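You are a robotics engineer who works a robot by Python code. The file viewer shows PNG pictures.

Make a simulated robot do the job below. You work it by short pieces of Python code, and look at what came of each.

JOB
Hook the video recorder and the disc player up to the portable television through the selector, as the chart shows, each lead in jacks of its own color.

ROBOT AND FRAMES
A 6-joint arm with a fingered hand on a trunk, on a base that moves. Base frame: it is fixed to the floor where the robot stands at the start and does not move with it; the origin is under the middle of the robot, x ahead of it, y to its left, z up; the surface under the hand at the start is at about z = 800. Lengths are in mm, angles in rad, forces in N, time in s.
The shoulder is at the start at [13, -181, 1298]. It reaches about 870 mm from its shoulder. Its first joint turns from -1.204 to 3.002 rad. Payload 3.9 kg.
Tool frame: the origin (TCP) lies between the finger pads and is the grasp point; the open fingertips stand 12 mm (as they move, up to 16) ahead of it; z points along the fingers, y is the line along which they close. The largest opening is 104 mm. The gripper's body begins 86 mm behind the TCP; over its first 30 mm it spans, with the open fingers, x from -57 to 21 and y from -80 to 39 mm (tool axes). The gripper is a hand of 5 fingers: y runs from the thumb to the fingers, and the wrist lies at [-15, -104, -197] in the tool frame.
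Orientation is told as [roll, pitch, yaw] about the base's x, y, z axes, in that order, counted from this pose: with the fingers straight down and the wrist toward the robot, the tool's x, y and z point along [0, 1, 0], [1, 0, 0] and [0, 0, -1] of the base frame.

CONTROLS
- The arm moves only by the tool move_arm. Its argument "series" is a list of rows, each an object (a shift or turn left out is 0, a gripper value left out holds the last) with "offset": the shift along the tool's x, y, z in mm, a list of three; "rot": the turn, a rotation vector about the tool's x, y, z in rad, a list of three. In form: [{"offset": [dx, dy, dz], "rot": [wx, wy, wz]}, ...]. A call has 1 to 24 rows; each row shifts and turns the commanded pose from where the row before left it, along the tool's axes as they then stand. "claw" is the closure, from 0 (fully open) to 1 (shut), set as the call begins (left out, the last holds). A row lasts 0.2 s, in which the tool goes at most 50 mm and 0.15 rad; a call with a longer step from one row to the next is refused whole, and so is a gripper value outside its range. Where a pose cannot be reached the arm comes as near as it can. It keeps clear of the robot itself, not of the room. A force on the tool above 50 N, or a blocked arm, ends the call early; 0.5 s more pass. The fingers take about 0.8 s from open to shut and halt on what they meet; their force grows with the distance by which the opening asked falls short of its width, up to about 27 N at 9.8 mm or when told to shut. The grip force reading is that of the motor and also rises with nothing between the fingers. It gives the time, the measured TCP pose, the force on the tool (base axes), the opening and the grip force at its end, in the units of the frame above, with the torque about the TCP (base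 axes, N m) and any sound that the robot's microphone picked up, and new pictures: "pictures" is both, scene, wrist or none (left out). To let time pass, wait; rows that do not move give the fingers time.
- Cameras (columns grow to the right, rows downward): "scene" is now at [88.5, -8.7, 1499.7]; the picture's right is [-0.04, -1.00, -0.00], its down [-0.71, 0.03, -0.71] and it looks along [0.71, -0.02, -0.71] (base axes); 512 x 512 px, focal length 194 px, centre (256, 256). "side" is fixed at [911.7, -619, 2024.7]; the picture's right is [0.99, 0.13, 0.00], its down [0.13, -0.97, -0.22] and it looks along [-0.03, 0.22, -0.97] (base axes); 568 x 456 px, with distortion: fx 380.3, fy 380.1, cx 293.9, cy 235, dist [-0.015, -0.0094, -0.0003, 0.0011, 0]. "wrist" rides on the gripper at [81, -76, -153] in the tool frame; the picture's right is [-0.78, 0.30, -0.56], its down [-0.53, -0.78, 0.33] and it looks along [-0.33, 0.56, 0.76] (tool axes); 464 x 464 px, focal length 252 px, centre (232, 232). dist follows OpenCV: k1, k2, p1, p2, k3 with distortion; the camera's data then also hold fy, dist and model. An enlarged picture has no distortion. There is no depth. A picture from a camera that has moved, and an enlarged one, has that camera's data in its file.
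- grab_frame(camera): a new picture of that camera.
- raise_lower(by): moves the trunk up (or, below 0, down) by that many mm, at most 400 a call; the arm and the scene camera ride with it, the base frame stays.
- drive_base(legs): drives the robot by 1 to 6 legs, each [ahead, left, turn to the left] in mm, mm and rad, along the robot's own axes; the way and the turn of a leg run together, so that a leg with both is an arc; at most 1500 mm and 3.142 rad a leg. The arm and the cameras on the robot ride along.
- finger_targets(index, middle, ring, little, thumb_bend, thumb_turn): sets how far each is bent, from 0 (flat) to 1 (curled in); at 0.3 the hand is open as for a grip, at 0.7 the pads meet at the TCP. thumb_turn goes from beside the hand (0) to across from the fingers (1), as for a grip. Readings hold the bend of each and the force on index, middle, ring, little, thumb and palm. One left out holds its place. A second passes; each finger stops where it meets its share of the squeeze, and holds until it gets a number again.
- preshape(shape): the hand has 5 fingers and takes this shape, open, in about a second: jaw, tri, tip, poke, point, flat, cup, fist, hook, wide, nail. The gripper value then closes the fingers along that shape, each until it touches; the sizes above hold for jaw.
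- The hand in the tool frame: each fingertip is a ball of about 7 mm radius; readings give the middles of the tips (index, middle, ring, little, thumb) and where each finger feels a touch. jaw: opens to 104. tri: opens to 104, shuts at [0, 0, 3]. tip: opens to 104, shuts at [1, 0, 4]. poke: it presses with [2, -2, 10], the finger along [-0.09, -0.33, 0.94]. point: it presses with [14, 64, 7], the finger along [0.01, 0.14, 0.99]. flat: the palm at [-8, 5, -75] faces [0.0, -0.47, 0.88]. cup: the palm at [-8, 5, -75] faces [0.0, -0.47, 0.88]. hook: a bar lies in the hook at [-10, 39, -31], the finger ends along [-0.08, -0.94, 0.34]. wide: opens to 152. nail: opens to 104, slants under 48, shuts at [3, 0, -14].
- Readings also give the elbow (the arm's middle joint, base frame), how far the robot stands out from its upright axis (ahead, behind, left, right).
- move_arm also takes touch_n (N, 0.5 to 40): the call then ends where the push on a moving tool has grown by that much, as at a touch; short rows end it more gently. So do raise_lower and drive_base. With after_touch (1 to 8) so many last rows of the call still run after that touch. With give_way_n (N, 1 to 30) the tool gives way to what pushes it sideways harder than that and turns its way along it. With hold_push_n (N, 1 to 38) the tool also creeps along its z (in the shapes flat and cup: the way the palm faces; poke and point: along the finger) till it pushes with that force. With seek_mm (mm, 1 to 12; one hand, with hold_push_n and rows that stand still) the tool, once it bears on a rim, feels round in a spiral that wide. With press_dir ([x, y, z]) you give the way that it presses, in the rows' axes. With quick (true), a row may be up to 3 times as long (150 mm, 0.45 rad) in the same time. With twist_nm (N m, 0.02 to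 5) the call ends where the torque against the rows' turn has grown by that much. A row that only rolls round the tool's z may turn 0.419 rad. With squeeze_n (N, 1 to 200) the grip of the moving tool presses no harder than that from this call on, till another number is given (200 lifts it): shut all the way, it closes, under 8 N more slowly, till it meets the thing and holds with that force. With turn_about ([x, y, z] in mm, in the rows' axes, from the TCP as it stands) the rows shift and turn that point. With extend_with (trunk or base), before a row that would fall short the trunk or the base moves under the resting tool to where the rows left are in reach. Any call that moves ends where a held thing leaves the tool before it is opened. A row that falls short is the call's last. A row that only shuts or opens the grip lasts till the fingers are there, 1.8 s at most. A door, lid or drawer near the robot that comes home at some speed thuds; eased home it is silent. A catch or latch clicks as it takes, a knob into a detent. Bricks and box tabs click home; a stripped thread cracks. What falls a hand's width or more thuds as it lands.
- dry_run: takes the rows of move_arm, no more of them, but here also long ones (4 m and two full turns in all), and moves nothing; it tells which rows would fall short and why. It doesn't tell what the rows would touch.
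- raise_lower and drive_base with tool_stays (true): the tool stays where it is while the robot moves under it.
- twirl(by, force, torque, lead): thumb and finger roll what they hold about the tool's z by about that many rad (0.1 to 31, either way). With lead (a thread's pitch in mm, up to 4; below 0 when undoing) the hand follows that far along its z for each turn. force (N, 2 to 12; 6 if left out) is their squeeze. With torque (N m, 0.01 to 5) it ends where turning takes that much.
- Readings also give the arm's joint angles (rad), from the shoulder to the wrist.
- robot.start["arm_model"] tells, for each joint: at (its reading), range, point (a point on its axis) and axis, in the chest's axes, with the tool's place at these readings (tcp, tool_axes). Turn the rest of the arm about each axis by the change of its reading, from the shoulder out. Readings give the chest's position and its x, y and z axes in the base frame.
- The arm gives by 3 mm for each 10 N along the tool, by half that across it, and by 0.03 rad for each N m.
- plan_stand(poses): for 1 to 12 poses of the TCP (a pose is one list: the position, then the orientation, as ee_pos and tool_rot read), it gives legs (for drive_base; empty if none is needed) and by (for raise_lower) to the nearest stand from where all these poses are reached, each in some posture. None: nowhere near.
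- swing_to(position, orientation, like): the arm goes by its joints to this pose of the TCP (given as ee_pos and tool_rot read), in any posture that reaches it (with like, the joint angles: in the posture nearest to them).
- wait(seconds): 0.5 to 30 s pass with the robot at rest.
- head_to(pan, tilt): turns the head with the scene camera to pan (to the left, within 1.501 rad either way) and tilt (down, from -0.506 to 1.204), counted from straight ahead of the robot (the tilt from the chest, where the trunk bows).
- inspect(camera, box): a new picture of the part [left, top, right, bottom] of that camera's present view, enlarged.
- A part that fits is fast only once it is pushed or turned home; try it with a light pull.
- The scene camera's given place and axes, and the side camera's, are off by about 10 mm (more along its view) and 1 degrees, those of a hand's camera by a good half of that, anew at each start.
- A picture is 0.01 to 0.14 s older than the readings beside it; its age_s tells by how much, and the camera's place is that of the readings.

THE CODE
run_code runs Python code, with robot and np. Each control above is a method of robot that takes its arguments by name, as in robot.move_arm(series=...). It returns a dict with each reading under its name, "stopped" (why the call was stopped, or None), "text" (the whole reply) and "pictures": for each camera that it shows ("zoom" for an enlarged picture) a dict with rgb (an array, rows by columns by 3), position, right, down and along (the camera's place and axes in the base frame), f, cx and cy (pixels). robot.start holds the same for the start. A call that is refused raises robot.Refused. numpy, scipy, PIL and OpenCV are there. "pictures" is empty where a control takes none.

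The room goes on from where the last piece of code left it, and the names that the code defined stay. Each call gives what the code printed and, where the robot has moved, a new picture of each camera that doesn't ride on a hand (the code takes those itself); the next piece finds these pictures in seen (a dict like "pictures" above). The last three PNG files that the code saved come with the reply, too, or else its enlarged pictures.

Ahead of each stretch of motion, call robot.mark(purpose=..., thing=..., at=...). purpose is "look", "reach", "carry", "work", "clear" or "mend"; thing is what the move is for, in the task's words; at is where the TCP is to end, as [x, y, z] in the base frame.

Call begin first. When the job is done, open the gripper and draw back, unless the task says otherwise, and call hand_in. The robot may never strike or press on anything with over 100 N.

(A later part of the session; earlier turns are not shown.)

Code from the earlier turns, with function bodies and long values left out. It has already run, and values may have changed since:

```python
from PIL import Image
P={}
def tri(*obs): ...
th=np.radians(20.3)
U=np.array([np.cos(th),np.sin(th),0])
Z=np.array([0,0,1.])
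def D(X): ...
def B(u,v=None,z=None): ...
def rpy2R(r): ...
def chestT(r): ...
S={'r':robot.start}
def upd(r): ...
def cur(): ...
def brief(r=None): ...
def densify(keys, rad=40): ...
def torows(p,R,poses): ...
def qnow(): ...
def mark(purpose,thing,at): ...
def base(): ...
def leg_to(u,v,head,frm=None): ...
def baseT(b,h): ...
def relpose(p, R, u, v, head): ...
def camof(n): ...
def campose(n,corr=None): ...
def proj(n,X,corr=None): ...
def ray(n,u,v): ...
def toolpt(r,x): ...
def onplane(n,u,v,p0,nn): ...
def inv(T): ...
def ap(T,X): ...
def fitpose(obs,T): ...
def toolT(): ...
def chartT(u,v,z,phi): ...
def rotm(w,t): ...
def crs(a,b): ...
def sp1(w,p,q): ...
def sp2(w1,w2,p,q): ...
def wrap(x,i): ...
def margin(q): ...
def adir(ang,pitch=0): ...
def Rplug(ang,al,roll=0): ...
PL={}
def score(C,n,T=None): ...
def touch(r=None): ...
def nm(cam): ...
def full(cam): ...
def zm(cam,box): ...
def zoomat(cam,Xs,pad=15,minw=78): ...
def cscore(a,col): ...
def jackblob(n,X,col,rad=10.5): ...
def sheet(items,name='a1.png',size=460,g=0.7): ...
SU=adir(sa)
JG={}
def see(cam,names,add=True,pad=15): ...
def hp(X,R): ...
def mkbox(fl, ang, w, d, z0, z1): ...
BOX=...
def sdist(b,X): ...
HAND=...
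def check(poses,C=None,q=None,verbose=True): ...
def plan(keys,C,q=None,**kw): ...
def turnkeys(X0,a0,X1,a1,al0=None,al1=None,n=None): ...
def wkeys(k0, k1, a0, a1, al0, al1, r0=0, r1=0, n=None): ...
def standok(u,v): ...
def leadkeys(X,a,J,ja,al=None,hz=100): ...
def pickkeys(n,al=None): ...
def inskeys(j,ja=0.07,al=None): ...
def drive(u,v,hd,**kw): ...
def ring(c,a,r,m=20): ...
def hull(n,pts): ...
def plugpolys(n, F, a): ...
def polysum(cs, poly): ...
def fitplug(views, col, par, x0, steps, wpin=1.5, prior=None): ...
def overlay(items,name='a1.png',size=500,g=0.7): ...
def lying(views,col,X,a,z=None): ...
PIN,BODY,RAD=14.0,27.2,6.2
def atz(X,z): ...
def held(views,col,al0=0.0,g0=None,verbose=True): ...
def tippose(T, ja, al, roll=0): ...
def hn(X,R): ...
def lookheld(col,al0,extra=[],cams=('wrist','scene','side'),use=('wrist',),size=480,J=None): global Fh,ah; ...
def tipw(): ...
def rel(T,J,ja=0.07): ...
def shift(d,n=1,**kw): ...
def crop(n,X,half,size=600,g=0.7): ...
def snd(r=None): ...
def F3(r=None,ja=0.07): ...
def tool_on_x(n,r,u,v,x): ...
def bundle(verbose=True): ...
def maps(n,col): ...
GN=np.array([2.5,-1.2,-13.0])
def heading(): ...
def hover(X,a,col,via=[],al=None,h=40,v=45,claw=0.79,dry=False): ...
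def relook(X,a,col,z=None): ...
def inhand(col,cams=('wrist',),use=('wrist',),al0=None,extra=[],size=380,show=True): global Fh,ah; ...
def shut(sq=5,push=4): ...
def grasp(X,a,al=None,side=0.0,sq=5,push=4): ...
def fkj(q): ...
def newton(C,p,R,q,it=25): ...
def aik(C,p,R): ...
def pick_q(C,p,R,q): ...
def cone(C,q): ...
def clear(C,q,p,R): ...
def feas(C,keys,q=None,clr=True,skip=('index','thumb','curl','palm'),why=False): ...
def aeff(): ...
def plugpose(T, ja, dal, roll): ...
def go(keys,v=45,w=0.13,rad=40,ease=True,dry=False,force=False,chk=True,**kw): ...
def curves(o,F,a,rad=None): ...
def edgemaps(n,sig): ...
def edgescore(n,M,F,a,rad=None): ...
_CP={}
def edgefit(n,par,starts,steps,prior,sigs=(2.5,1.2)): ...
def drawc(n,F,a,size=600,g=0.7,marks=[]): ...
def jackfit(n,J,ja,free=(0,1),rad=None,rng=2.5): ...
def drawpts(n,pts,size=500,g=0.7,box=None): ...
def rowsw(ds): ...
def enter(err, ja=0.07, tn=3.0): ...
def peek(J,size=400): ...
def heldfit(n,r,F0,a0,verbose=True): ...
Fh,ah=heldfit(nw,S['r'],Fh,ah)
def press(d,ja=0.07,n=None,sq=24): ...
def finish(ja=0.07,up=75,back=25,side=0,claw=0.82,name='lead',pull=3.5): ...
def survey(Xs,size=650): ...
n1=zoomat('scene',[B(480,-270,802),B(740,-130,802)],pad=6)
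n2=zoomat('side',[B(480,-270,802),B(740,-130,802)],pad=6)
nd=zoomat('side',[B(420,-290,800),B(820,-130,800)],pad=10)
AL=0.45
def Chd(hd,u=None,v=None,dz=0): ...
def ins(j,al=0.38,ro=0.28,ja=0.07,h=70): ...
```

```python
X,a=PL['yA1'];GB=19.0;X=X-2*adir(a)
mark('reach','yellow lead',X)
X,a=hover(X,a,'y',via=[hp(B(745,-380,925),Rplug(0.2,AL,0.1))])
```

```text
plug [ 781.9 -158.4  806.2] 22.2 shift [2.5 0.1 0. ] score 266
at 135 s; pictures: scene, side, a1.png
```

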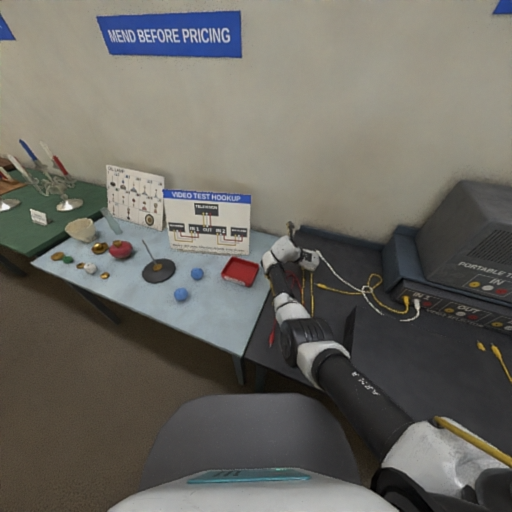

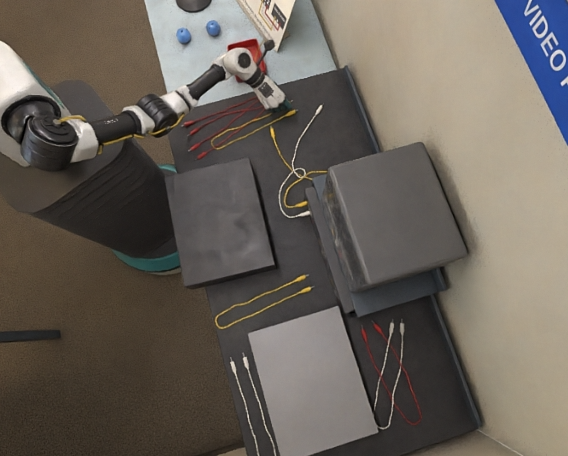

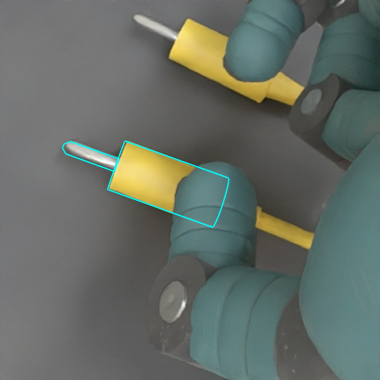

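```python
n,mk=see('scene',['i1R','oY','oW','tvY','tvW','tvR'],pad=8);print([np.round(m-proj(n,JG[k]),1) for m,k in zip(mk,['i1R','oY','oW','tvY','tvW','tvR'])])
def lookplug(verbose=True,save=True,size=420):
    global Fh,ah
    nw=zoomat('wrist',[toolpt(S['r'],Fh-ah*5)],pad=5);Fh,ah=heldfit(nw,S['r'],Fh,ah,verbose);p,R=cur()
    if save: Image.fromarray(drawc(nw,p+R@Fh,R@ah,size)).save('a1.png')
    return nw
def initheld(al=None):
    global Fh,ah
    al=AL if al is None else al;ah=np.array([np.cos(al),0,np.sin(al)]);Fh=GN+[0,0,1.3]+GB*ah
if grasp(X,a,side=1.0):
    mark('carry','yellow lead',hp(JG['oY']-SU*GB,Rplug(0.07,AL))[0])
    r=shift(Z*40,4);print(r['finger forces'],touch());initheld();lookplug()
```

```text
[array([ 2. , -0.4]), array([ 1.1, -0.6]), array([ 1.4, -0.2]), array([ 3.6, -1.9]), array([ 4.3, -1.7]), array([ 4.8, -1.6])]
down G [ 779.5 -155.4  806.2] [0.0, -1.1, 4.1] ['touch: [[-2.2, 21.4, -7.6], -, -, -, [-1.8, -20.9, -7.6]]']
shut G [ 778.9 -155.7  806. ] gap 7.7 [6.3, 0.1, 0.0, 0.1, 4.3, 0.0] ['touch: [[2.3, 7.1, -12.6], -, -, -, [1.6, -7.7, -14.3]]'] [1.9, 0.3, 3.1]
[3.0, 0.0, 0.1, 0.1, 2.9, 0.2] ['touch: [[4.0, 5.1, -13.0], -, -, -, [3.5, -7.1, -13.5]]']
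held [21.5]: ahead 21.9 off [-1.3 -0.6  3.1] al 22.6 yaw -2.1
at 140 s; pictures: scene, side, a1.png
```

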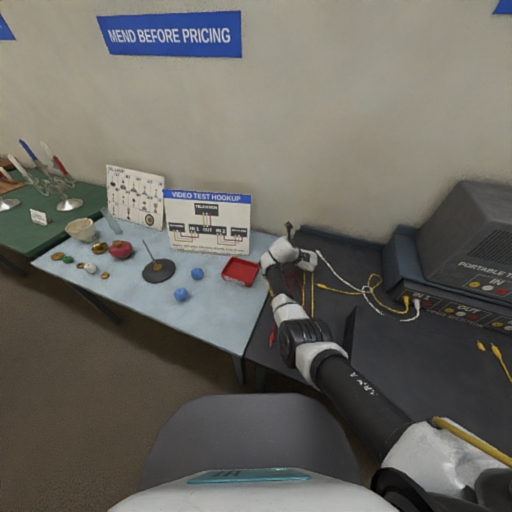

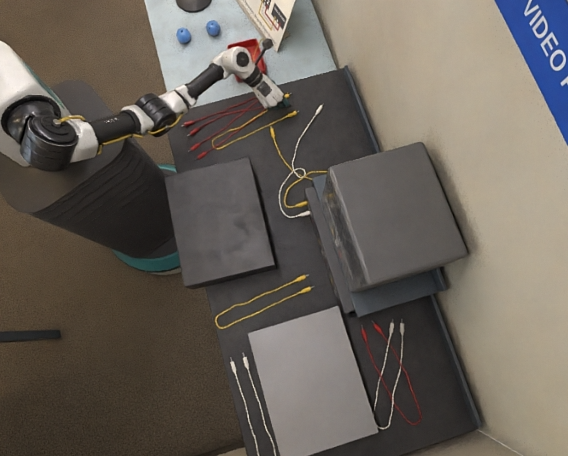

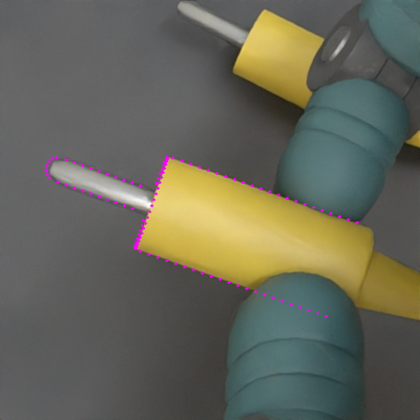

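```python
import inspect as _i
src_prior=3.0
def heldfit(n,r,F0,a0,verbose=True):
    p=np.array(r['ee_pos']);R=rpy2R(r['tool_rot']);_CP[n]=campose(n);o=R.T@(_CP[n][0]-p)
    M=edgemaps(n,3.0);cand=[];G3=GN+[0,0,3.2]
    al0=np.arctan2(a0[2],a0[0]);h0=(F0-GN)@a0
    for dal in (-18,-12,-6,0,6,12):
      for yw in (-5,0,5):
        al=al0+np.radians(dal);ye=np.radians(yw);a=np.array([np.cos(al)*np.cos(ye),np.sin(ye),np.sin(al)*np.cos(ye)])
        for dh in (-6,-5,-4,-3,-2,-1,0,1,2,3):
          for dy in (-3,-2,-1,0,1,2):
            F=G3+[0,dy,0]+a*(h0+dh);cand.append((edgescore(n,M,p+R@F,R@a),F,a))
    cand.sort(key=lambda c:-c[0]);_,F0,a0=cand[0]
    vd=(F0-o)/np.linalg.norm(F0-o);e=crs(a0,vd);e/=np.linalg.norm(e);f=crs(vd,e);w=crs(e,a0)
    if w@vd>0: w=-w
    A0=F0+RAD*w
    def loc(x):
        a=a0+e*x[3]/25+w*x[4]/25;a/=np.linalg.norm(a);ww=w-a*(w@a);return A0+f*x[0]+e*x[1]+vd*x[2]-RAD*ww/np.linalg.norm(ww),a
    def prior(x):
        F,a=loc(x);d=G3-F;d=d-a*(d@a);return 0.6*(d[2]/np.hypot(a[0],a[1]))**2+0.02*(np.degrees(a[1])+1)**2
    res=edgefit(n,lambda x:(p+R@loc(x)[0],R@loc(x)[1]),[[0,0,0,0,s] for s in (-4,-2,0,2,4,6)],[0.5,0.5,2,0.6,1],prior,sigs=(1.8,1.1))
    sc,x=res[0];F,a=loc(x);ah_=(F-GN)@a;c=F-a*ah_-GN
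    if verbose: print('held [%.1f]: ahead %.1f off %s al %.1f yaw %.1f'%(-sc,ah_,c.round(1),np.degrees(np.arctan2(a[2],a[0])),np.degrees(np.arcsin(a[1]))))
    return F,a
J=JG['oY'];hd=0.28;b,h=base();ub,vb,_=D(b)
kk=relpose(*hp(J-SU*62+Z*85,Rplug(0.07,AL,0.1)),ub,vb,hd)
p,R=cur()
keys=[(p+Z*70-adir(a)*25,R),hp(B(735,-370,945),Rplug(0.25,AL,0.05)),kk]
go(keys,dry=True)
r=go(keys,v=38);print(r['finger forces'],touch())
if not r['stopped']:
    r=drive(ub,vb,hd);print(r['finger forces'],touch());lookplug()
```

```text
n 12 err 0 margin 0.18 maxdq 0.2 end [ 0.27  0.74  0.    1.52  0.11 -1.49  1.88] | clear [('index-tv', 4, 11), ('upper-rec', 9, 6), ('index-riser', 12, 11), ('palm-tv', 15, 11), ('curl-tv', 18, 11)]
  min cone 0.35
[2.6, 0.0, 0.0, 0.0, 2.8, 0.1] ['touch: [[4.7, 3.8, -11.7], -, -, -, [0.5, -8.0, -9.9]]']
base [ 100. -249.] 0.344 stopped in leg 1: the held thing left the tool; the commanded pose is now the measured one
[0.0, 0.0, 0.1, 0.0, 0.0, 0.0] []
held [12.0]: ahead 23.4 off [-0.7  7.   2.9] al 16.0 yaw -0.7
at 146 s; pictures: scene, side, a1.png
```

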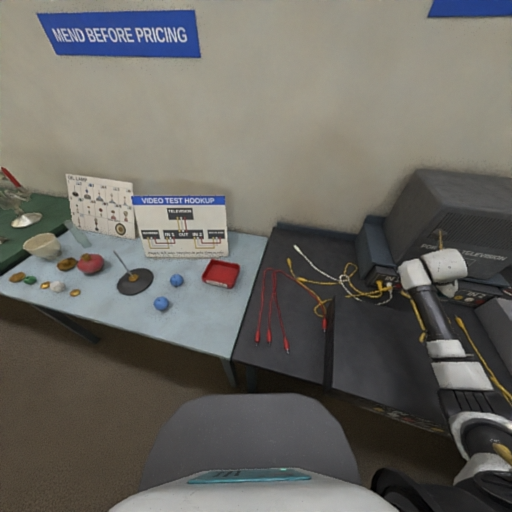

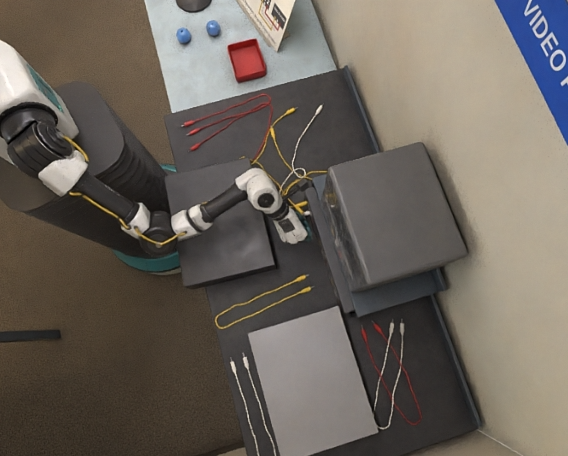

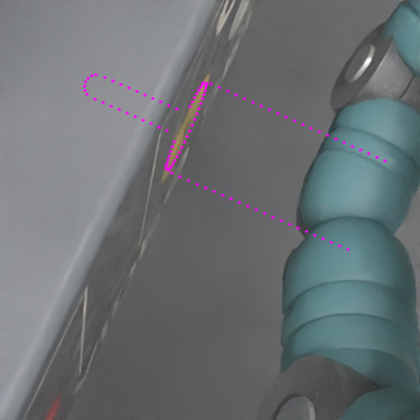

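```python
brief()
n1=zoomat('side',[B(600,-640,800),B(900,-130,800),B(420,-140,800)],pad=6);n2=zoomat('scene',[B(600,-640,800),B(800,-600,900),B(800,-150,800),B(480,-300,800)],pad=6);n3=full('wrist')
overlay([(n1,[],[]),(n2,[],[])],size=700,g=0.7);overlay([(n3,[],[])],name='a2.png',size=600)
```

```text
t 145.8 stop stopped in leg 1: the held thing left the tool; the commanded pose is now the measured one D [ 749.2 -639.   913. ] rpy [0.45, 0.101, -1.085] F [-0.5  0.3 -1. ] M [0.02, 0.0, 0.02] gap 0.2 ff [0.0, 0.0, 0.1, 0.0, 0.0, 0.0] q [0.295, 0.716, 0.0, 1.525, 0.084, -1.504, 1.868]
at 146 s; pictures: a1.png, a2.png
```

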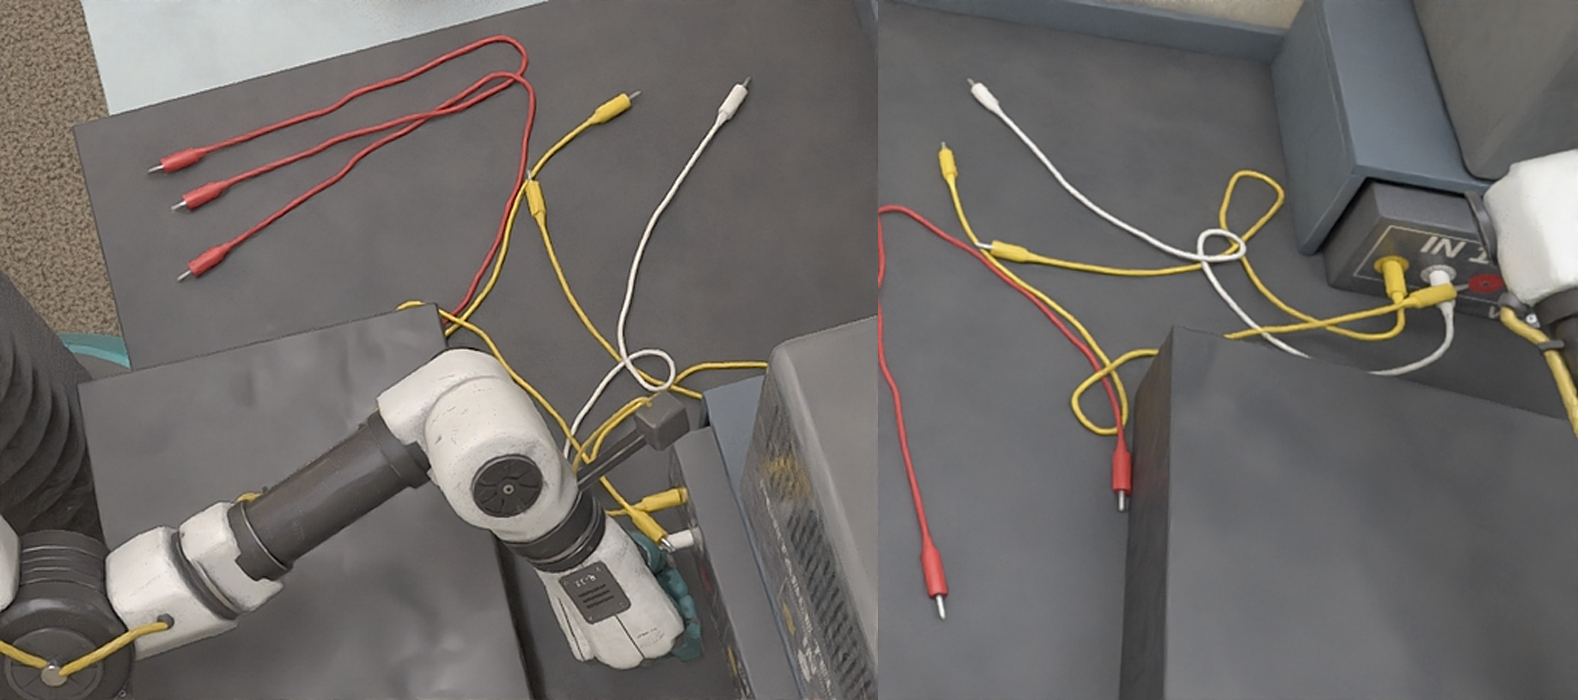

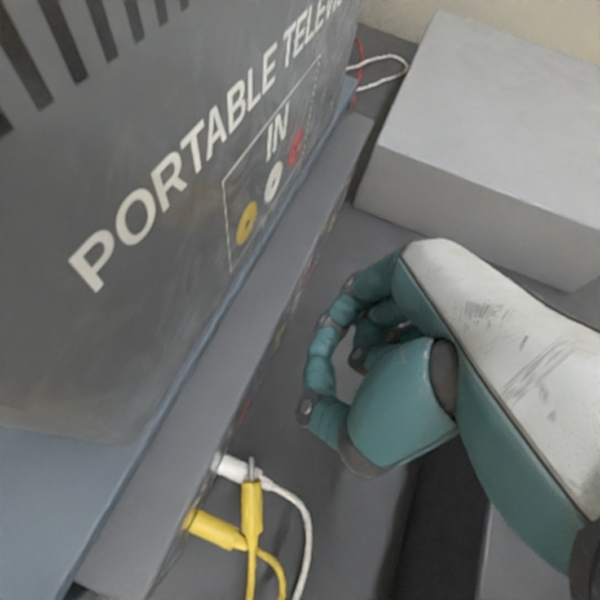

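```python
F0=B(742,-560,853);a0=-1.0
nw=zoomat('wrist',[F0,B(700,-490,860)],pad=20);nd=zoomat('side',[F0,B(680,-450,860)],pad=6);nsn=zoomat('scene',[F0,B(660,-420,880)],pad=6)
overlay([(nw,[],[]),(nd,[],[]),(nsn,[],[])],size=520)
```

```text
at 146 s; pictures: a1.png
```

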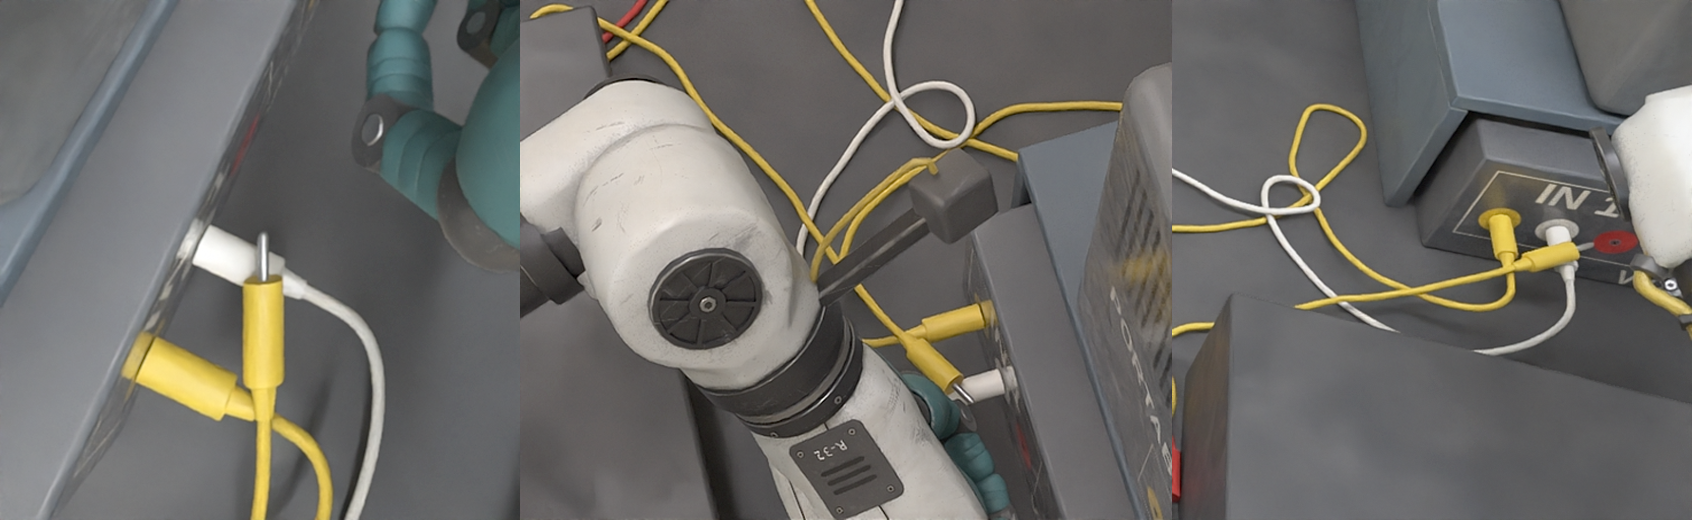

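```python
kw_=520/464;kd=520/P[nd]['rgb'].shape[0];ks=520/512
print('tip',*[(D(x).round(1),e) for x,e in [tri((nw,263/kw_,234/kw_),(nd,450/kd,401/kd),(nsn,422/ks,244/ks))]])
print('relief end',*[(D(x).round(1),e) for x,e in [tri((nw,263/kw_,418/kw_),(nd,383/kd,338/kd),(nsn,343/ks,268/ks))]])
sc=np.array([(1515,268),(1490,275),(1460,281),(1400,292),(1340,301),(1300,307)],float);sc[:,0]-=1172;sc/=ks
scd=np.c_[np.interp(np.linspace(0,5,300),range(6),sc[:,0]),np.interp(np.linspace(0,5,300),range(6),sc[:,1])]
CORD=[]
for q in [(885,321),(865,298),(850,278),(812,230),(770,180),(720,128)]:
    best=min((tri((nd,(q[0]-520)/kd,q[1]/kd),(nsn,*s)) for s in scd),key=lambda t:t[1][0]+0*t[1][1]);CORD.append(best[0]);print(D(best[0]).round(1),best[1])
```

```text
tip (array([ 753.7, -586.3,  857.4]), [1.3, 1.1, 0.4])
relief end (array([ 730.1, -544.7,  844.7]), [1.0, 0.7, 0.4])
[ 722.9 -535.2  845.6] [0.0, 0.0]
[ 716.3 -520.3  840.8] [0.0, 0.0]
[ 711.8 -507.1  835.5] [0.0, 0.0]
[ 699.4 -476.   826.8] [0.0, 0.0]
[ 684.8 -445.1  824.2] [0.0, 0.0]
[ 664.9 -420.1  838.7] [1.5, 1.5]
at 146 s; pictures: none, as the robot has not moved
```

```python
HOLD={'on':False}
_clear0=clear
def clear(C,q,p,R):
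    o=_clear0(C,q,p,R)
    if HOLD['on']:
        X=p+np.array([Fh+PIN*ah,Fh])@R.T
        for n,b in BOX.items(): o[('plug',n)]=(sdist(b,X)-[1.5,6]).min()
    return o
def sweep(u,v,hd,pose=None,q=None):
    b,h=base();l=leg_to(u,v,hd);p,R=pose or cur();q=qnow() if q is None else q;worst=(1e9,)
    for t in np.linspace(0,1,12):
        dh=l[2]*t;k=1 if abs(dh)<1e-4 else np.sin(dh/2)/(dh/2);bb=b+rotm(Z,h+dh/2)@np.array([l[0],l[1],0])*t*k
        M=baseT(bb,h+dh)@inv(baseT(b,h));c=clear(M@chestT(S['r']),q,ap(M,p),M[:3,:3]@R);k_,d=min(c.items(),key=lambda x:x[1]);worst=min(worst,(round(d),k_,round(t,1)))
    return worst
Xc=B(717,-522,840.5)
for a in (-1.0,-0.85,-0.7):
    keys=[hp(B(715,-580,935),Rplug(-0.35,AL)),hp(Xc+Z*55,Rplug(a,AL)),hp(Xc,Rplug(a,AL))];print(a);go(keys,dry=True)
```

```text
-1.0
n 11 err 0 margin 0.01 maxdq 0.22 end [ 0.91  0.19  0.    0.45 -0.49 -1.81  2.89] | clear [('thumb-sel', 13, 9), ('palm-rec', 17, 9)]
  min cone 0.18
-0.85
n 10 err 0 margin 0.04 maxdq 0.17 end [ 0.78  0.18  0.    0.69 -0.54 -1.83  2.73] | clear [('palm-rec', 11, 8), ('thumb-sel', 19, 8)]
  min cone 0.3
-0.7
n 9 err 0 margin 0.09 maxdq 0.15 end [ 0.67  0.18  0.    0.86 -0.57 -1.8   2.58] | clear [('palm-rec', 7, 7), ('thumb-sel', 25, 7), ('curl-rec', 28, 7)]
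  min cone 0.38
at 146 s; pictures: none, as the robot has not moved
```

```python
a=-0.85
mark('mend','yellow lead',Xc)
go([hp(B(720,-585,925),Rplug(-0.35,AL)),hp(Xc+Z*48,Rplug(-0.75,AL)),hp(Xc+Z*22,Rplug(a,AL))],v=25,rad=15,claw=0.8);brief()
nw=zoomat('wrist',[Xc,toolpt(S['r'],GN),B(750,-580,855)],pad=25)
overlay([(nw,[],[proj(nw,c) for c in CORD[:4]]+[(*proj(nw,Xc),(255,0,255))])],size=520)
```

```text
t 148.0 stop None D [ 717.9 -528.3  848.2] rpy [0.452, -0.003, -2.063] F [-0.3 -0.4  0.8] M [-0.01, 0.03, 0.02] gap 21.1 ff [0.1, 0.0, 0.1, 0.0, 0.0, 0.1] q [0.749, 0.192, 0.0, 0.803, -0.548, -1.901, 2.674]
at 148 s; pictures: scene, side, a1.png
```

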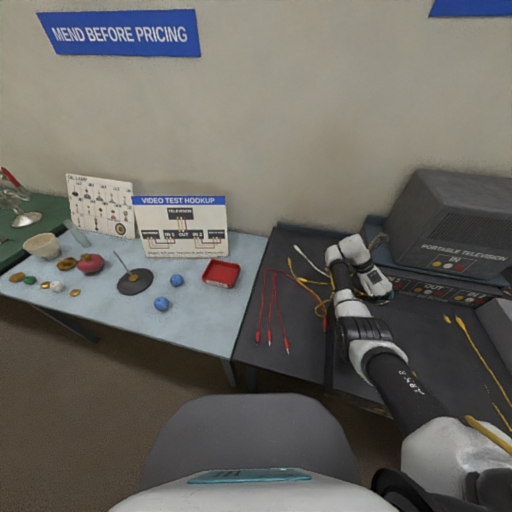

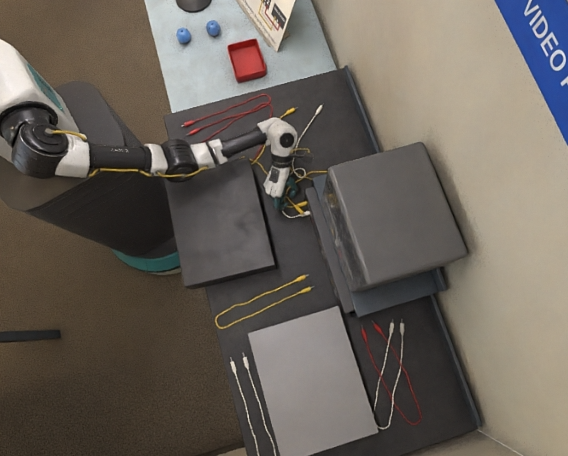

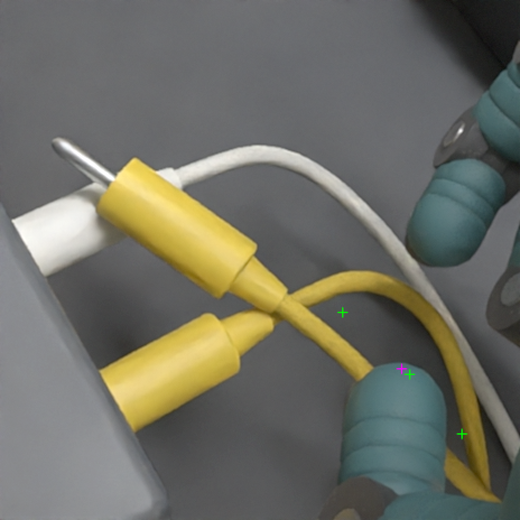

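```python
def dense(pts,k,n=300):
    p=np.array(pts,float)/k;t=np.linspace(0,len(p)-1,n);return np.c_[np.interp(t,range(len(p)),p[:,0]),np.interp(t,range(len(p)),p[:,1])]
wd=dense([(283,305),(320,336),(365,378),(405,416),(450,457),(490,495)],kw_)
print('relief',[(D(x).round(1),e) for x,e in [tri((nw,283/kw_,305/kw_),(nd,383/kd,338/kd),(nsn,343/ks,268/ks))]])
for q in [(885,321),(865,298),(850,278)]:
    b1=min((tri((nd,(q[0]-520)/kd,q[1]/kd),(nw,*s)) for s in wd),key=lambda t:t[1][0]);print(D(b1[0]).round(1),b1[1],'scene dist px',np.linalg.norm(scd-proj(nsn,b1[0]),axis=1).min().round(1))
for s in wd[[60,120,150,180,240]]:
    b1=min((tri((nsn,*q),(nw,*s)) for q in scd),key=lambda t:t[1][0]);print('w+s',D(b1[0]).round(1),b1[1])
```

```text
relief [(array([ 730.5, -544.2,  843.2]), [1.9, 0.9, 1.6])]
[ 723.7 -531.6  833.9] [0.0, 0.0] scene dist px 3.9
[ 717.1 -516.4  828.6] [0.0, 0.0] scene dist px 4.9
[ 712.3 -504.1  826.3] [0.0, 0.0] scene dist px 3.8
w+s [ 726.6 -535.2  838.3] [0.0, 0.0]
w+s [ 722.2 -524.9  835.1] [0.0, 0.0]
w+s [ 720.2 -520.2  833.6] [0.0, 0.0]
w+s [ 718.3 -515.6  832.5] [0.1, 0.1]
w+s [ 714.  -505.3  829.9] [0.1, 0.1]
at 148 s; pictures: none, as the robot has not moved
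```

```python
Xc=B(716.3,-511,831.0)
r=go([hp(Xc+Z*18,Rplug(a,AL)),hp(Xc,Rplug(a,AL))],v=10,rad=5);print(r['force'],touch())
n1=zoomat('wrist',[Xc],pad=50)
r=upd(robot.move_arm(series=[{}],claw=1.0,squeeze_n=10));print(r['finger_gap'],r['finger forces'],touch())
n2=zoomat('wrist',[Xc],pad=50)
overlay([(n1,[],[proj(n1,Xc)]),(n2,[],[])],size=480)
```

```text
[-0.1, 0.5, -0.5] []
0.0 [0.0, 0.1, 0.0, 0.0, 0.1, 0.1] []
at 151 s; pictures: scene, side, a1.png
```

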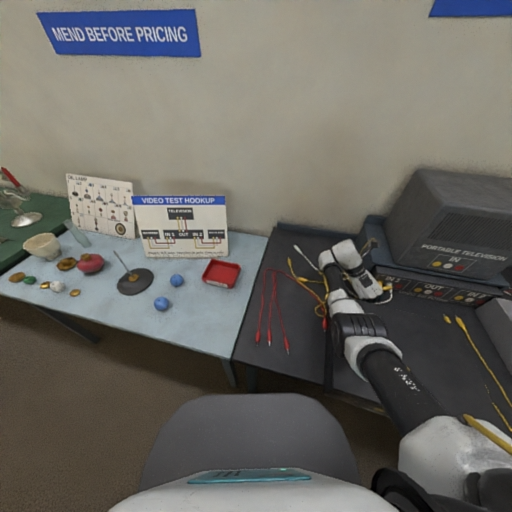

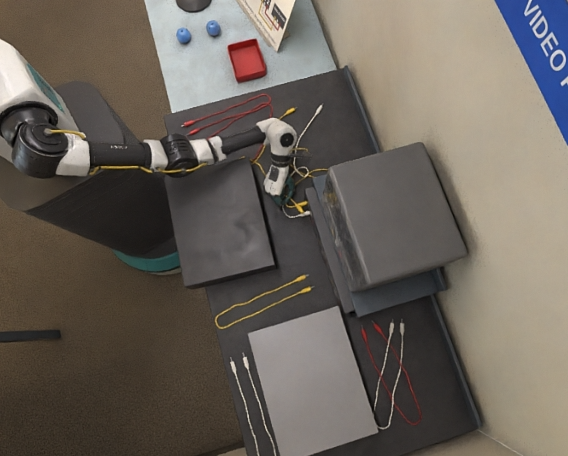

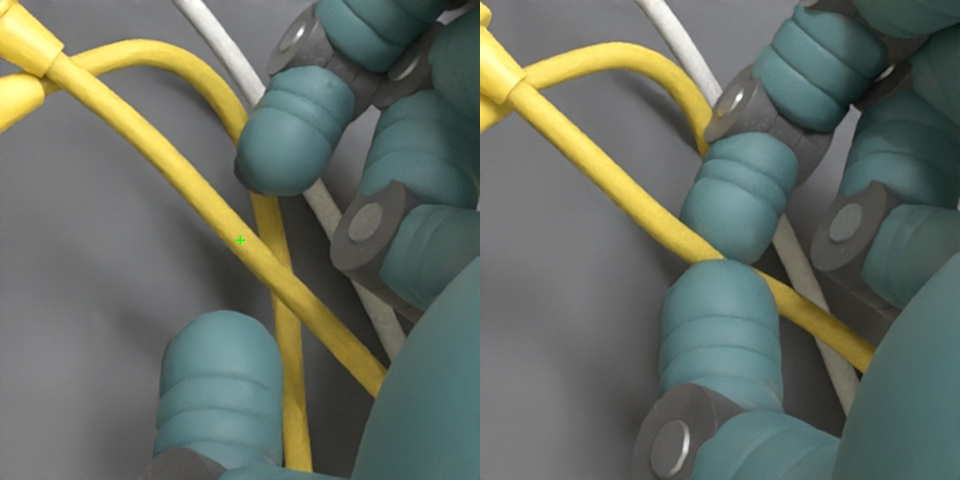

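```python
r=upd(robot.move_arm(series=[{}],claw=0.86))
r=shift(-Z*5.5,2)
r=upd(robot.move_arm(series=[{}],claw=1.0,squeeze_n=10));print(r['finger_gap'],r['finger forces'],touch(),D(toolpt(r,GN)))
n2=zoomat('wrist',[Xc],pad=50)
overlay([(n2,[],[])],size=480)
```

```text
0.1 [0.0, 0.0, 0.1, 0.1, 0.0, 0.0] [] [ 716.79 -509.24  826.89]
at 155 s; pictures: scene, side, a1.png
```

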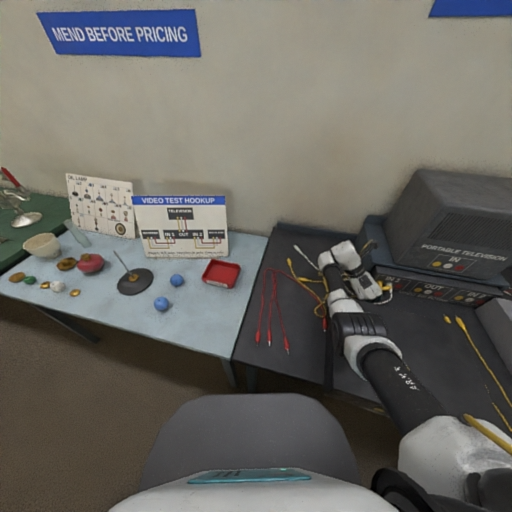

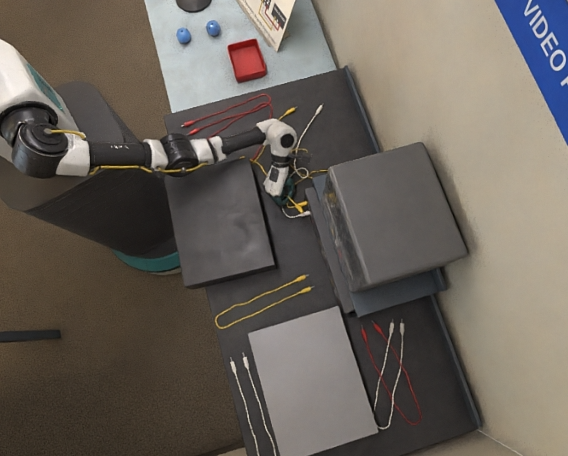

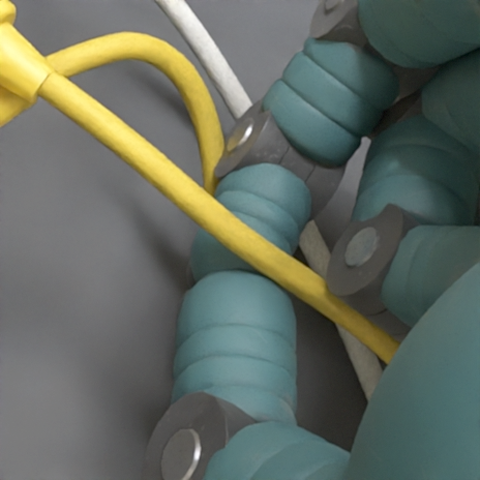

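```python
p,R=cur();g=toolpt(S['r'],GN)
r=go([hp(g+Z*40-U*5,Rplug(a,AL)),hp(B(705,-540,935),Rplug(-0.45,AL))],v=18,rad=15);print(r['force'],touch())
g=toolpt(S['r'],GN)
n1=zoomat('wrist',[g,g-Z*60,g+adir(-0.45)*60],pad=40);n2=zoomat('side',[g,B(560,-330,800),B(760,-680,840)],pad=6);n3=zoomat('scene',[g,B(560,-330,800),B(760,-680,840)],pad=6)
overlay([(n1,[],[]),(n2,[],[]),(n3,[],[])],size=480)
```

```text
[-0.1, -1.0, -0.4] []
at 157 s; pictures: scene, side, a1.png
```

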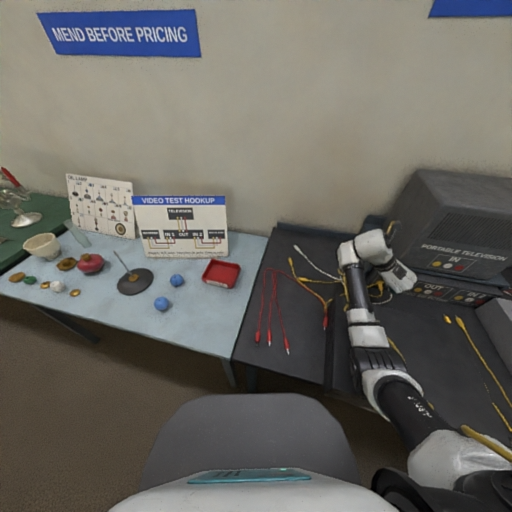

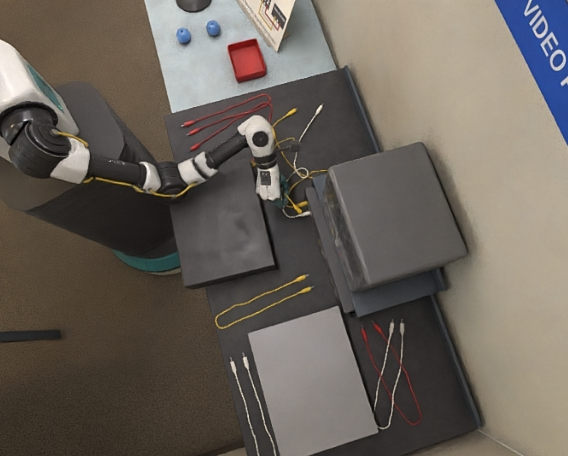

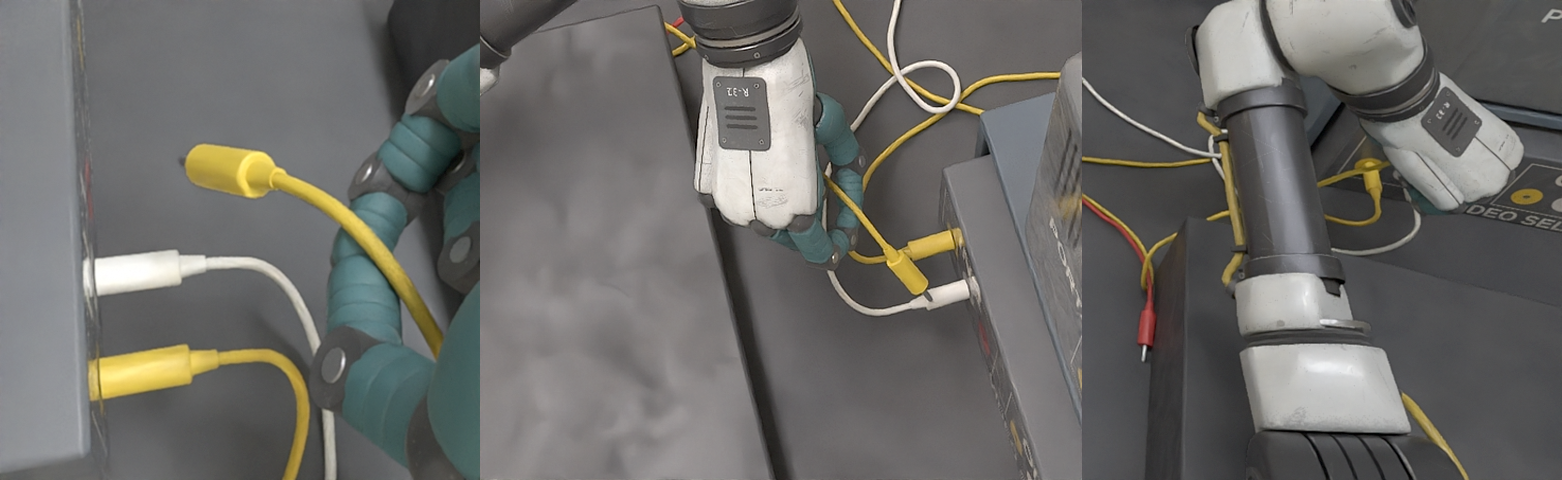

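```python
ZR=895.0
for hd in (0.344,0.2,0.1,0.0):
  for dz in (0,50):
    C=Chd(hd,dz=dz);o=[]
    for X_ in (B(530,-560,0),B(530,-640,0)):
        o.append((feas(C,[hp(X_+Z*975,Rplug(0.1,AL)),hp(X_+Z*912-U*15,Rplug(0.1,AL))],why=True),feas(C,[hp(X_+U*45+Z*950,Rplug(-0.1,AL)),hp(X_+U*45+Z*901,Rplug(-0.1,AL))],why=True)))
    print(hd,dz,o,feas(C,ins('oY',ro=0.1),why=True))
```

```text
0.344 0 [((-1, 'start'), (0.16, 'lim')), ((-1, 'start'), (-1, 'start'))] (0.11, 'cam-tv')
0.344 50 [((0.16, 'lim'), (0.13, 'lim')), ((-1, 'start'), (0.28, 'lim'))] (0.11, 'cam-tv')
0.2 0 [((0.07, 'lim'), (0.12, 'lim')), ((-1, 'start'), (0.13, 'lim'))] (0.11, 'cam-tv')
0.2 50 [((0.24, 'lim'), (0.25, 'lim')), ((0.27, 'sing'), (0.27, 'lim'))] (0.11, 'cam-tv')
0.1 0 [((0.17, 'lim'), (0.22, 'lim')), ((0.19, 'lim'), (0.2, 'lim'))] (0.11, 'cam-tv')
0.1 50 [((0.33, 'lim'), (0.34, 'lim')), ((0.34, 'lim'), (0.33, 'lim'))] (0.07, 'lim')
0.0 0 [((0.28, 'lim'), (0.3, 'lim')), ((0.22, 'lim'), (0.28, 'lim'))] (0.11, 'cam-tv')
0.0 50 [((0.34, 'lim'), (0.3, 'lim')), ((0.38, 'lim'), (0.41, 'lim'))] (-1, 'path')
at 157 s; pictures: none, as the robot has not moved
```

```python
b,h=base();ub,vb,_=D(b);hd=0.1
kk=relpose(*hp(B(560,-670,975),Rplug(0.12,AL)),ub,vb,hd);print(D(kk[0]))
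e,Q,_=go([hp(B(690,-540,968),Rplug(-0.2,AL)),kk],dry=True);print(sweep(ub,vb,hd,kk,Q[-1]))
go([hp(B(690,-540,968),Rplug(-0.2,AL)),kk],v=25)
drive(ub,vb,hd)
g=toolpt(S['r'],GN);print(D(g))
n1=zoomat('wrist',[g,g-Z*60,g+adir(0)*60],pad=40);n2=zoomat('side',[g,B(480,-250,800),B(760,-680,840)],pad=6);n3=zoomat('scene',[g,B(480,-250,800),B(760,-680,840)],pad=6)
overlay([(n1,[],[]),(n2,[],[]),(n3,[],[])],size=480)
```

```text
[ 651.58 -546.5   962.21]
n 8 err 0 margin 0.07 maxdq 0.14 end [-0.01  0.76  0.    2.12  0.06 -1.72  1.89] | clear [('upper-rec', 18, 3), ('fore-rec', 28, 3)]
  min cone 0.25
(78, ('curl', 'rec'), np.float64(0.0))
base [  99. -244.] 0.098 None
[ 562.38 -669.36  976.08]
at 161 s; pictures: scene, side, a1.png
```

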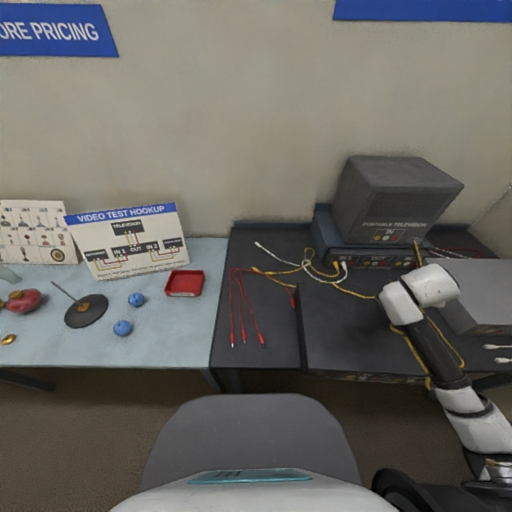

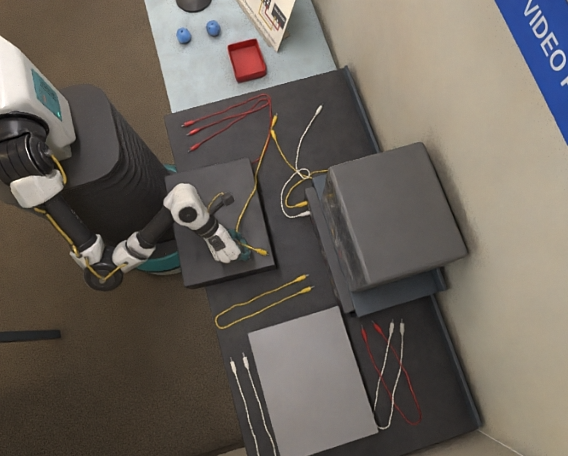

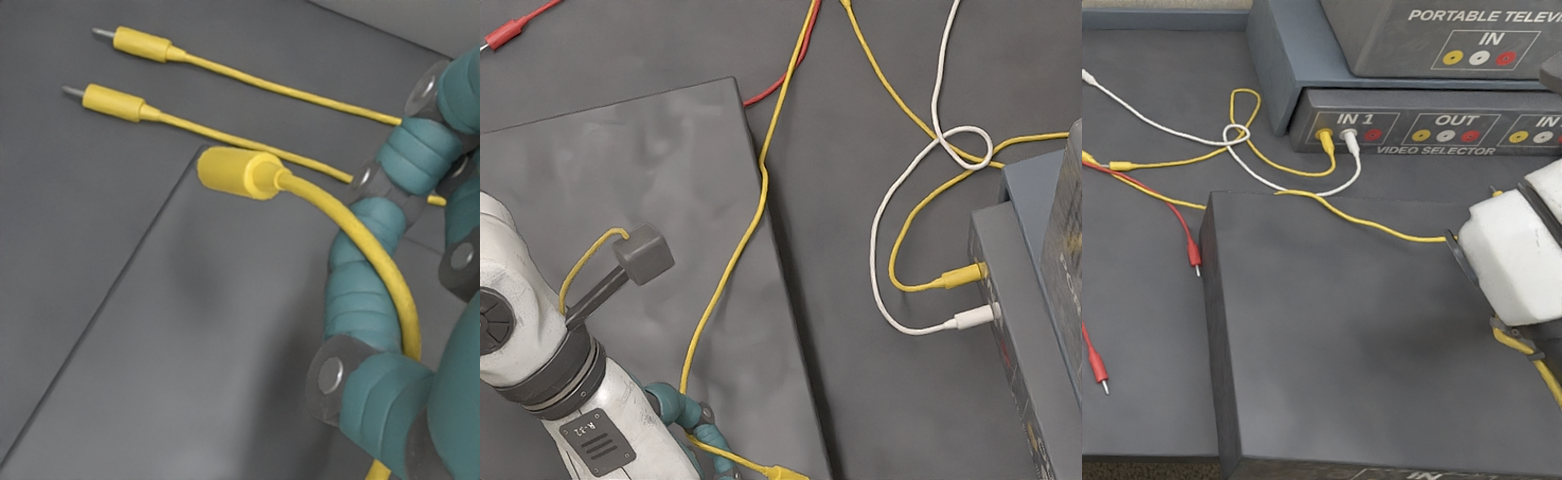

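```python
keys=[hp(B(525,-645,952),Rplug(0.35,AL)),hp(B(495,-648,925),Rplug(0.4,AL)),hp(B(487,-650,909),Rplug(0.4,AL))]
go(keys,dry=True);r=go(keys,v=18,rad=15);print(r['force'],touch())
r=upd(robot.move_arm(series=[{}],claw=0.5));print(r['finger_gap'],r['force'],touch())
r=go([hp(B(487,-650,935),Rplug(0.4,AL)),hp(B(520,-660,962),Rplug(0.1,AL))],v=20,rad=12)
g=toolpt(S['r'],GN)
n1=zoomat('wrist',[g,B(560,-670,900),B(480,-640,900)],pad=50);n2=zoomat('side',[g,B(480,-550,900),B(626,-720,900)],pad=6)
overlay([(n1,[],[]),(n2,[],[])],size=480)
```

```text
row 1 err 2.0 [ 533. -648.  942.]
 row 2 err 13.3 [ 500. -648.  913.]
 row 3 err 12.0 [ 491. -650.  896.]
n 4 err 13.3 margin 0.24 maxdq 0.36 end [-0.69  1.21  0.    2.25  0.01 -1.26  2.4 ] | clear [('curl-rec', 12, 3), ('thumb-rec', 14, 3), ('index-rec', 15, 3)]
  min cone 0.0
 row 3 err 5.4 [ 525. -646.  936.]
 row 4 err 9.6 [ 514. -646.  926.]
 row 5 err 12.9 [ 502. -647.  915.]
 row 6 err 12.9 [ 494. -649.  902.]
 row 7 err 12.0 [ 491. -650.  896.]
n 8 err 12.9 margin 0.23 maxdq 0.25 end [-0.69  1.21  0.    2.25  0.01 -1.26  2.4 ] | clear [('curl-rec', 12, 7), ('thumb-rec', 14, 7), ('index-rec', 15, 7)]
cone 3.750080400822363e-08
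Traceback (most recent call last):
  File "code106", line 3, in <module>
    go(keys,dry=True);r=go(keys,v=18,rad=15);print(r['force'],touch())
                        ~~^^^^^^^^^^^^^^^^^^
  File "code80", line 10, in go
    check(poses);print('cone',cn);raise Exception('path refused by my check')
                                  ^^^^^^^^^^^^^^^^^^^^^^^^^^^^^^^^^^^^^^^^^^^
Exception: path refused by my check
at 161 s; pictures: none, as the robot has not moved
```

```python
C=chestT(S['r'])
for v_ in (-600,-570,-540):
    keys=[hp(B(540,v_,955),Rplug(0.3,AL)),hp(B(510,v_,925),Rplug(0.35,AL)),hp(B(502,v_,909),Rplug(0.35,AL)),hp(B(502,v_,940),Rplug(0.35,AL))]
    print(v_,feas(C,keys,q=qnow(),why=True))
```

```text
-600 (0.17, 'lim')
-570 (0.17, 'lim')
-540 (0.18, 'lim')
at 161 s; pictures: none, as the robot has not moved
```

```python
v_=-595
keys=[hp(B(540,v_,955),Rplug(0.3,AL)),hp(B(510,v_,925),Rplug(0.35,AL)),hp(B(502,v_,909),Rplug(0.35,AL))]
r=go(keys,v=18,rad=15);print(r['force'],touch())
r=upd(robot.move_arm(series=[{}],claw=0.5));print(r['finger_gap'],r['force'],touch())
r=go([hp(B(505,v_,935),Rplug(0.3,AL)),hp(B(530,v_-15,958),Rplug(0.05,AL))],v=20,rad=12)
g=toolpt(S['r'],GN)
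n1=zoomat('wrist',[g,B(570,-620,900),B(490,-590,900)],pad=50);n2=zoomat('side',[g,B(480,-500,900),B(626,-700,900)],pad=6)
overlay([(n1,[],[]),(n2,[],[])],size=480)
```

```text
[-1.0, 0.2, 0.6] []
52.7 [0.5, -0.2, -1.0] []
at 167 s; pictures: scene, side, a1.png
```

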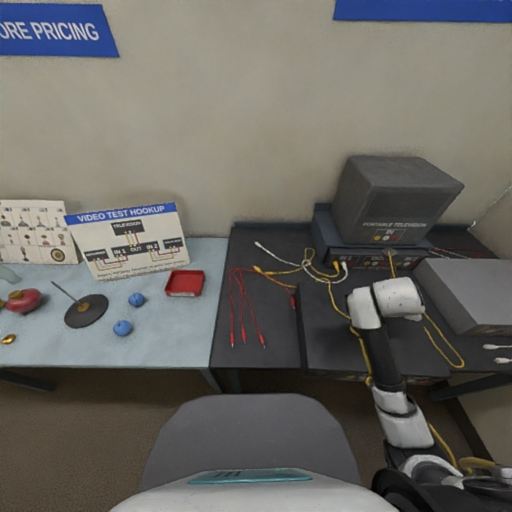

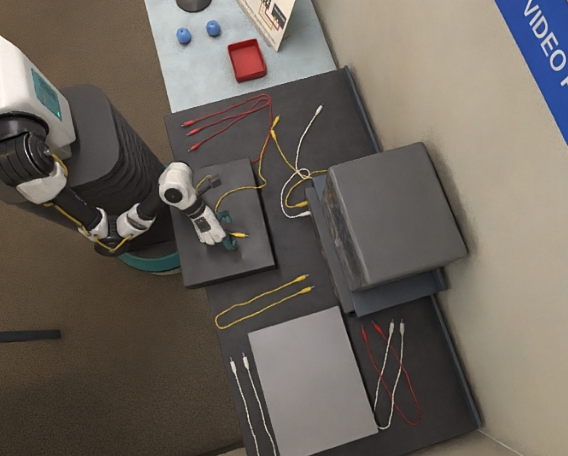

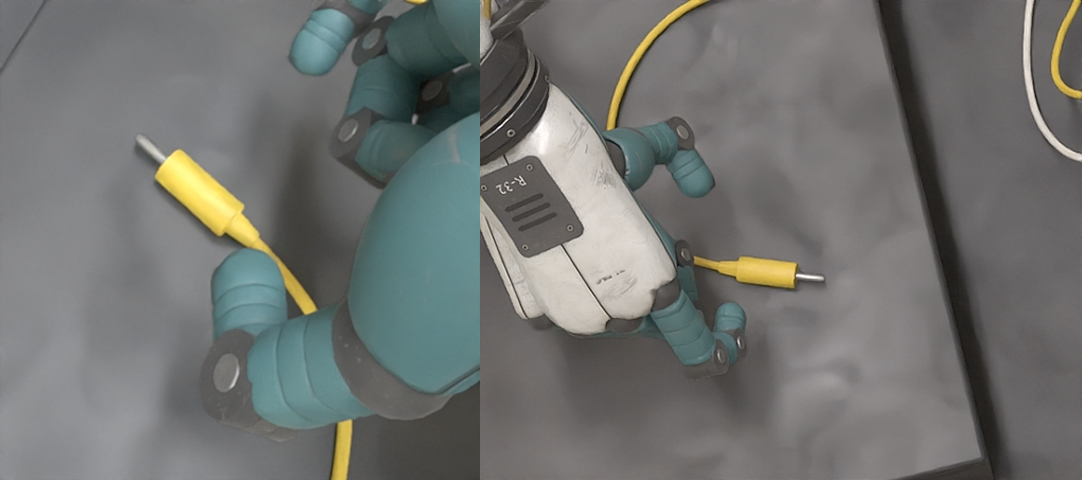

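```python
GB=17.0
kd=480/P[n2]['rgb'].shape[0];kw_=480/464
T_,e=tri((n1,137/kw_,136/kw_),(n2,(824-480)/kd,279/kd));Rr,e2=tri((n1,257/kw_,241/kw_),(n2,(720-480)/kd,267/kd));print(D(T_),D(Rr),e,e2)
d=D(T_-Rr);a=np.arctan2(d[1],d[0]);X=atz(T_-adir(a)*31,900.5)
X,a,s=lying([n1],'y',X,a,z=900.5);print(D(X),np.degrees(a),s)
mark('reach','yellow lead',X)
go([hp(X+Z*35,Rplug(a,AL))],v=20,w=0.1,claw=0.79)
X,a=relook(X,a,'y')
```

```text
[ 570.68 -623.87  899.25] [ 522.51 -607.21  898.4 ] [0.7, 0.7] [0.2, 0.2]
[ 541.93 -612.32  900.5 ] -19.50578064422454 446.03359205940853
plug [ 542.7 -612.4  900.5] -17.9 shift [0.8 0.1 0. ] score 285
at 169 s; pictures: scene, side, a1.png
```

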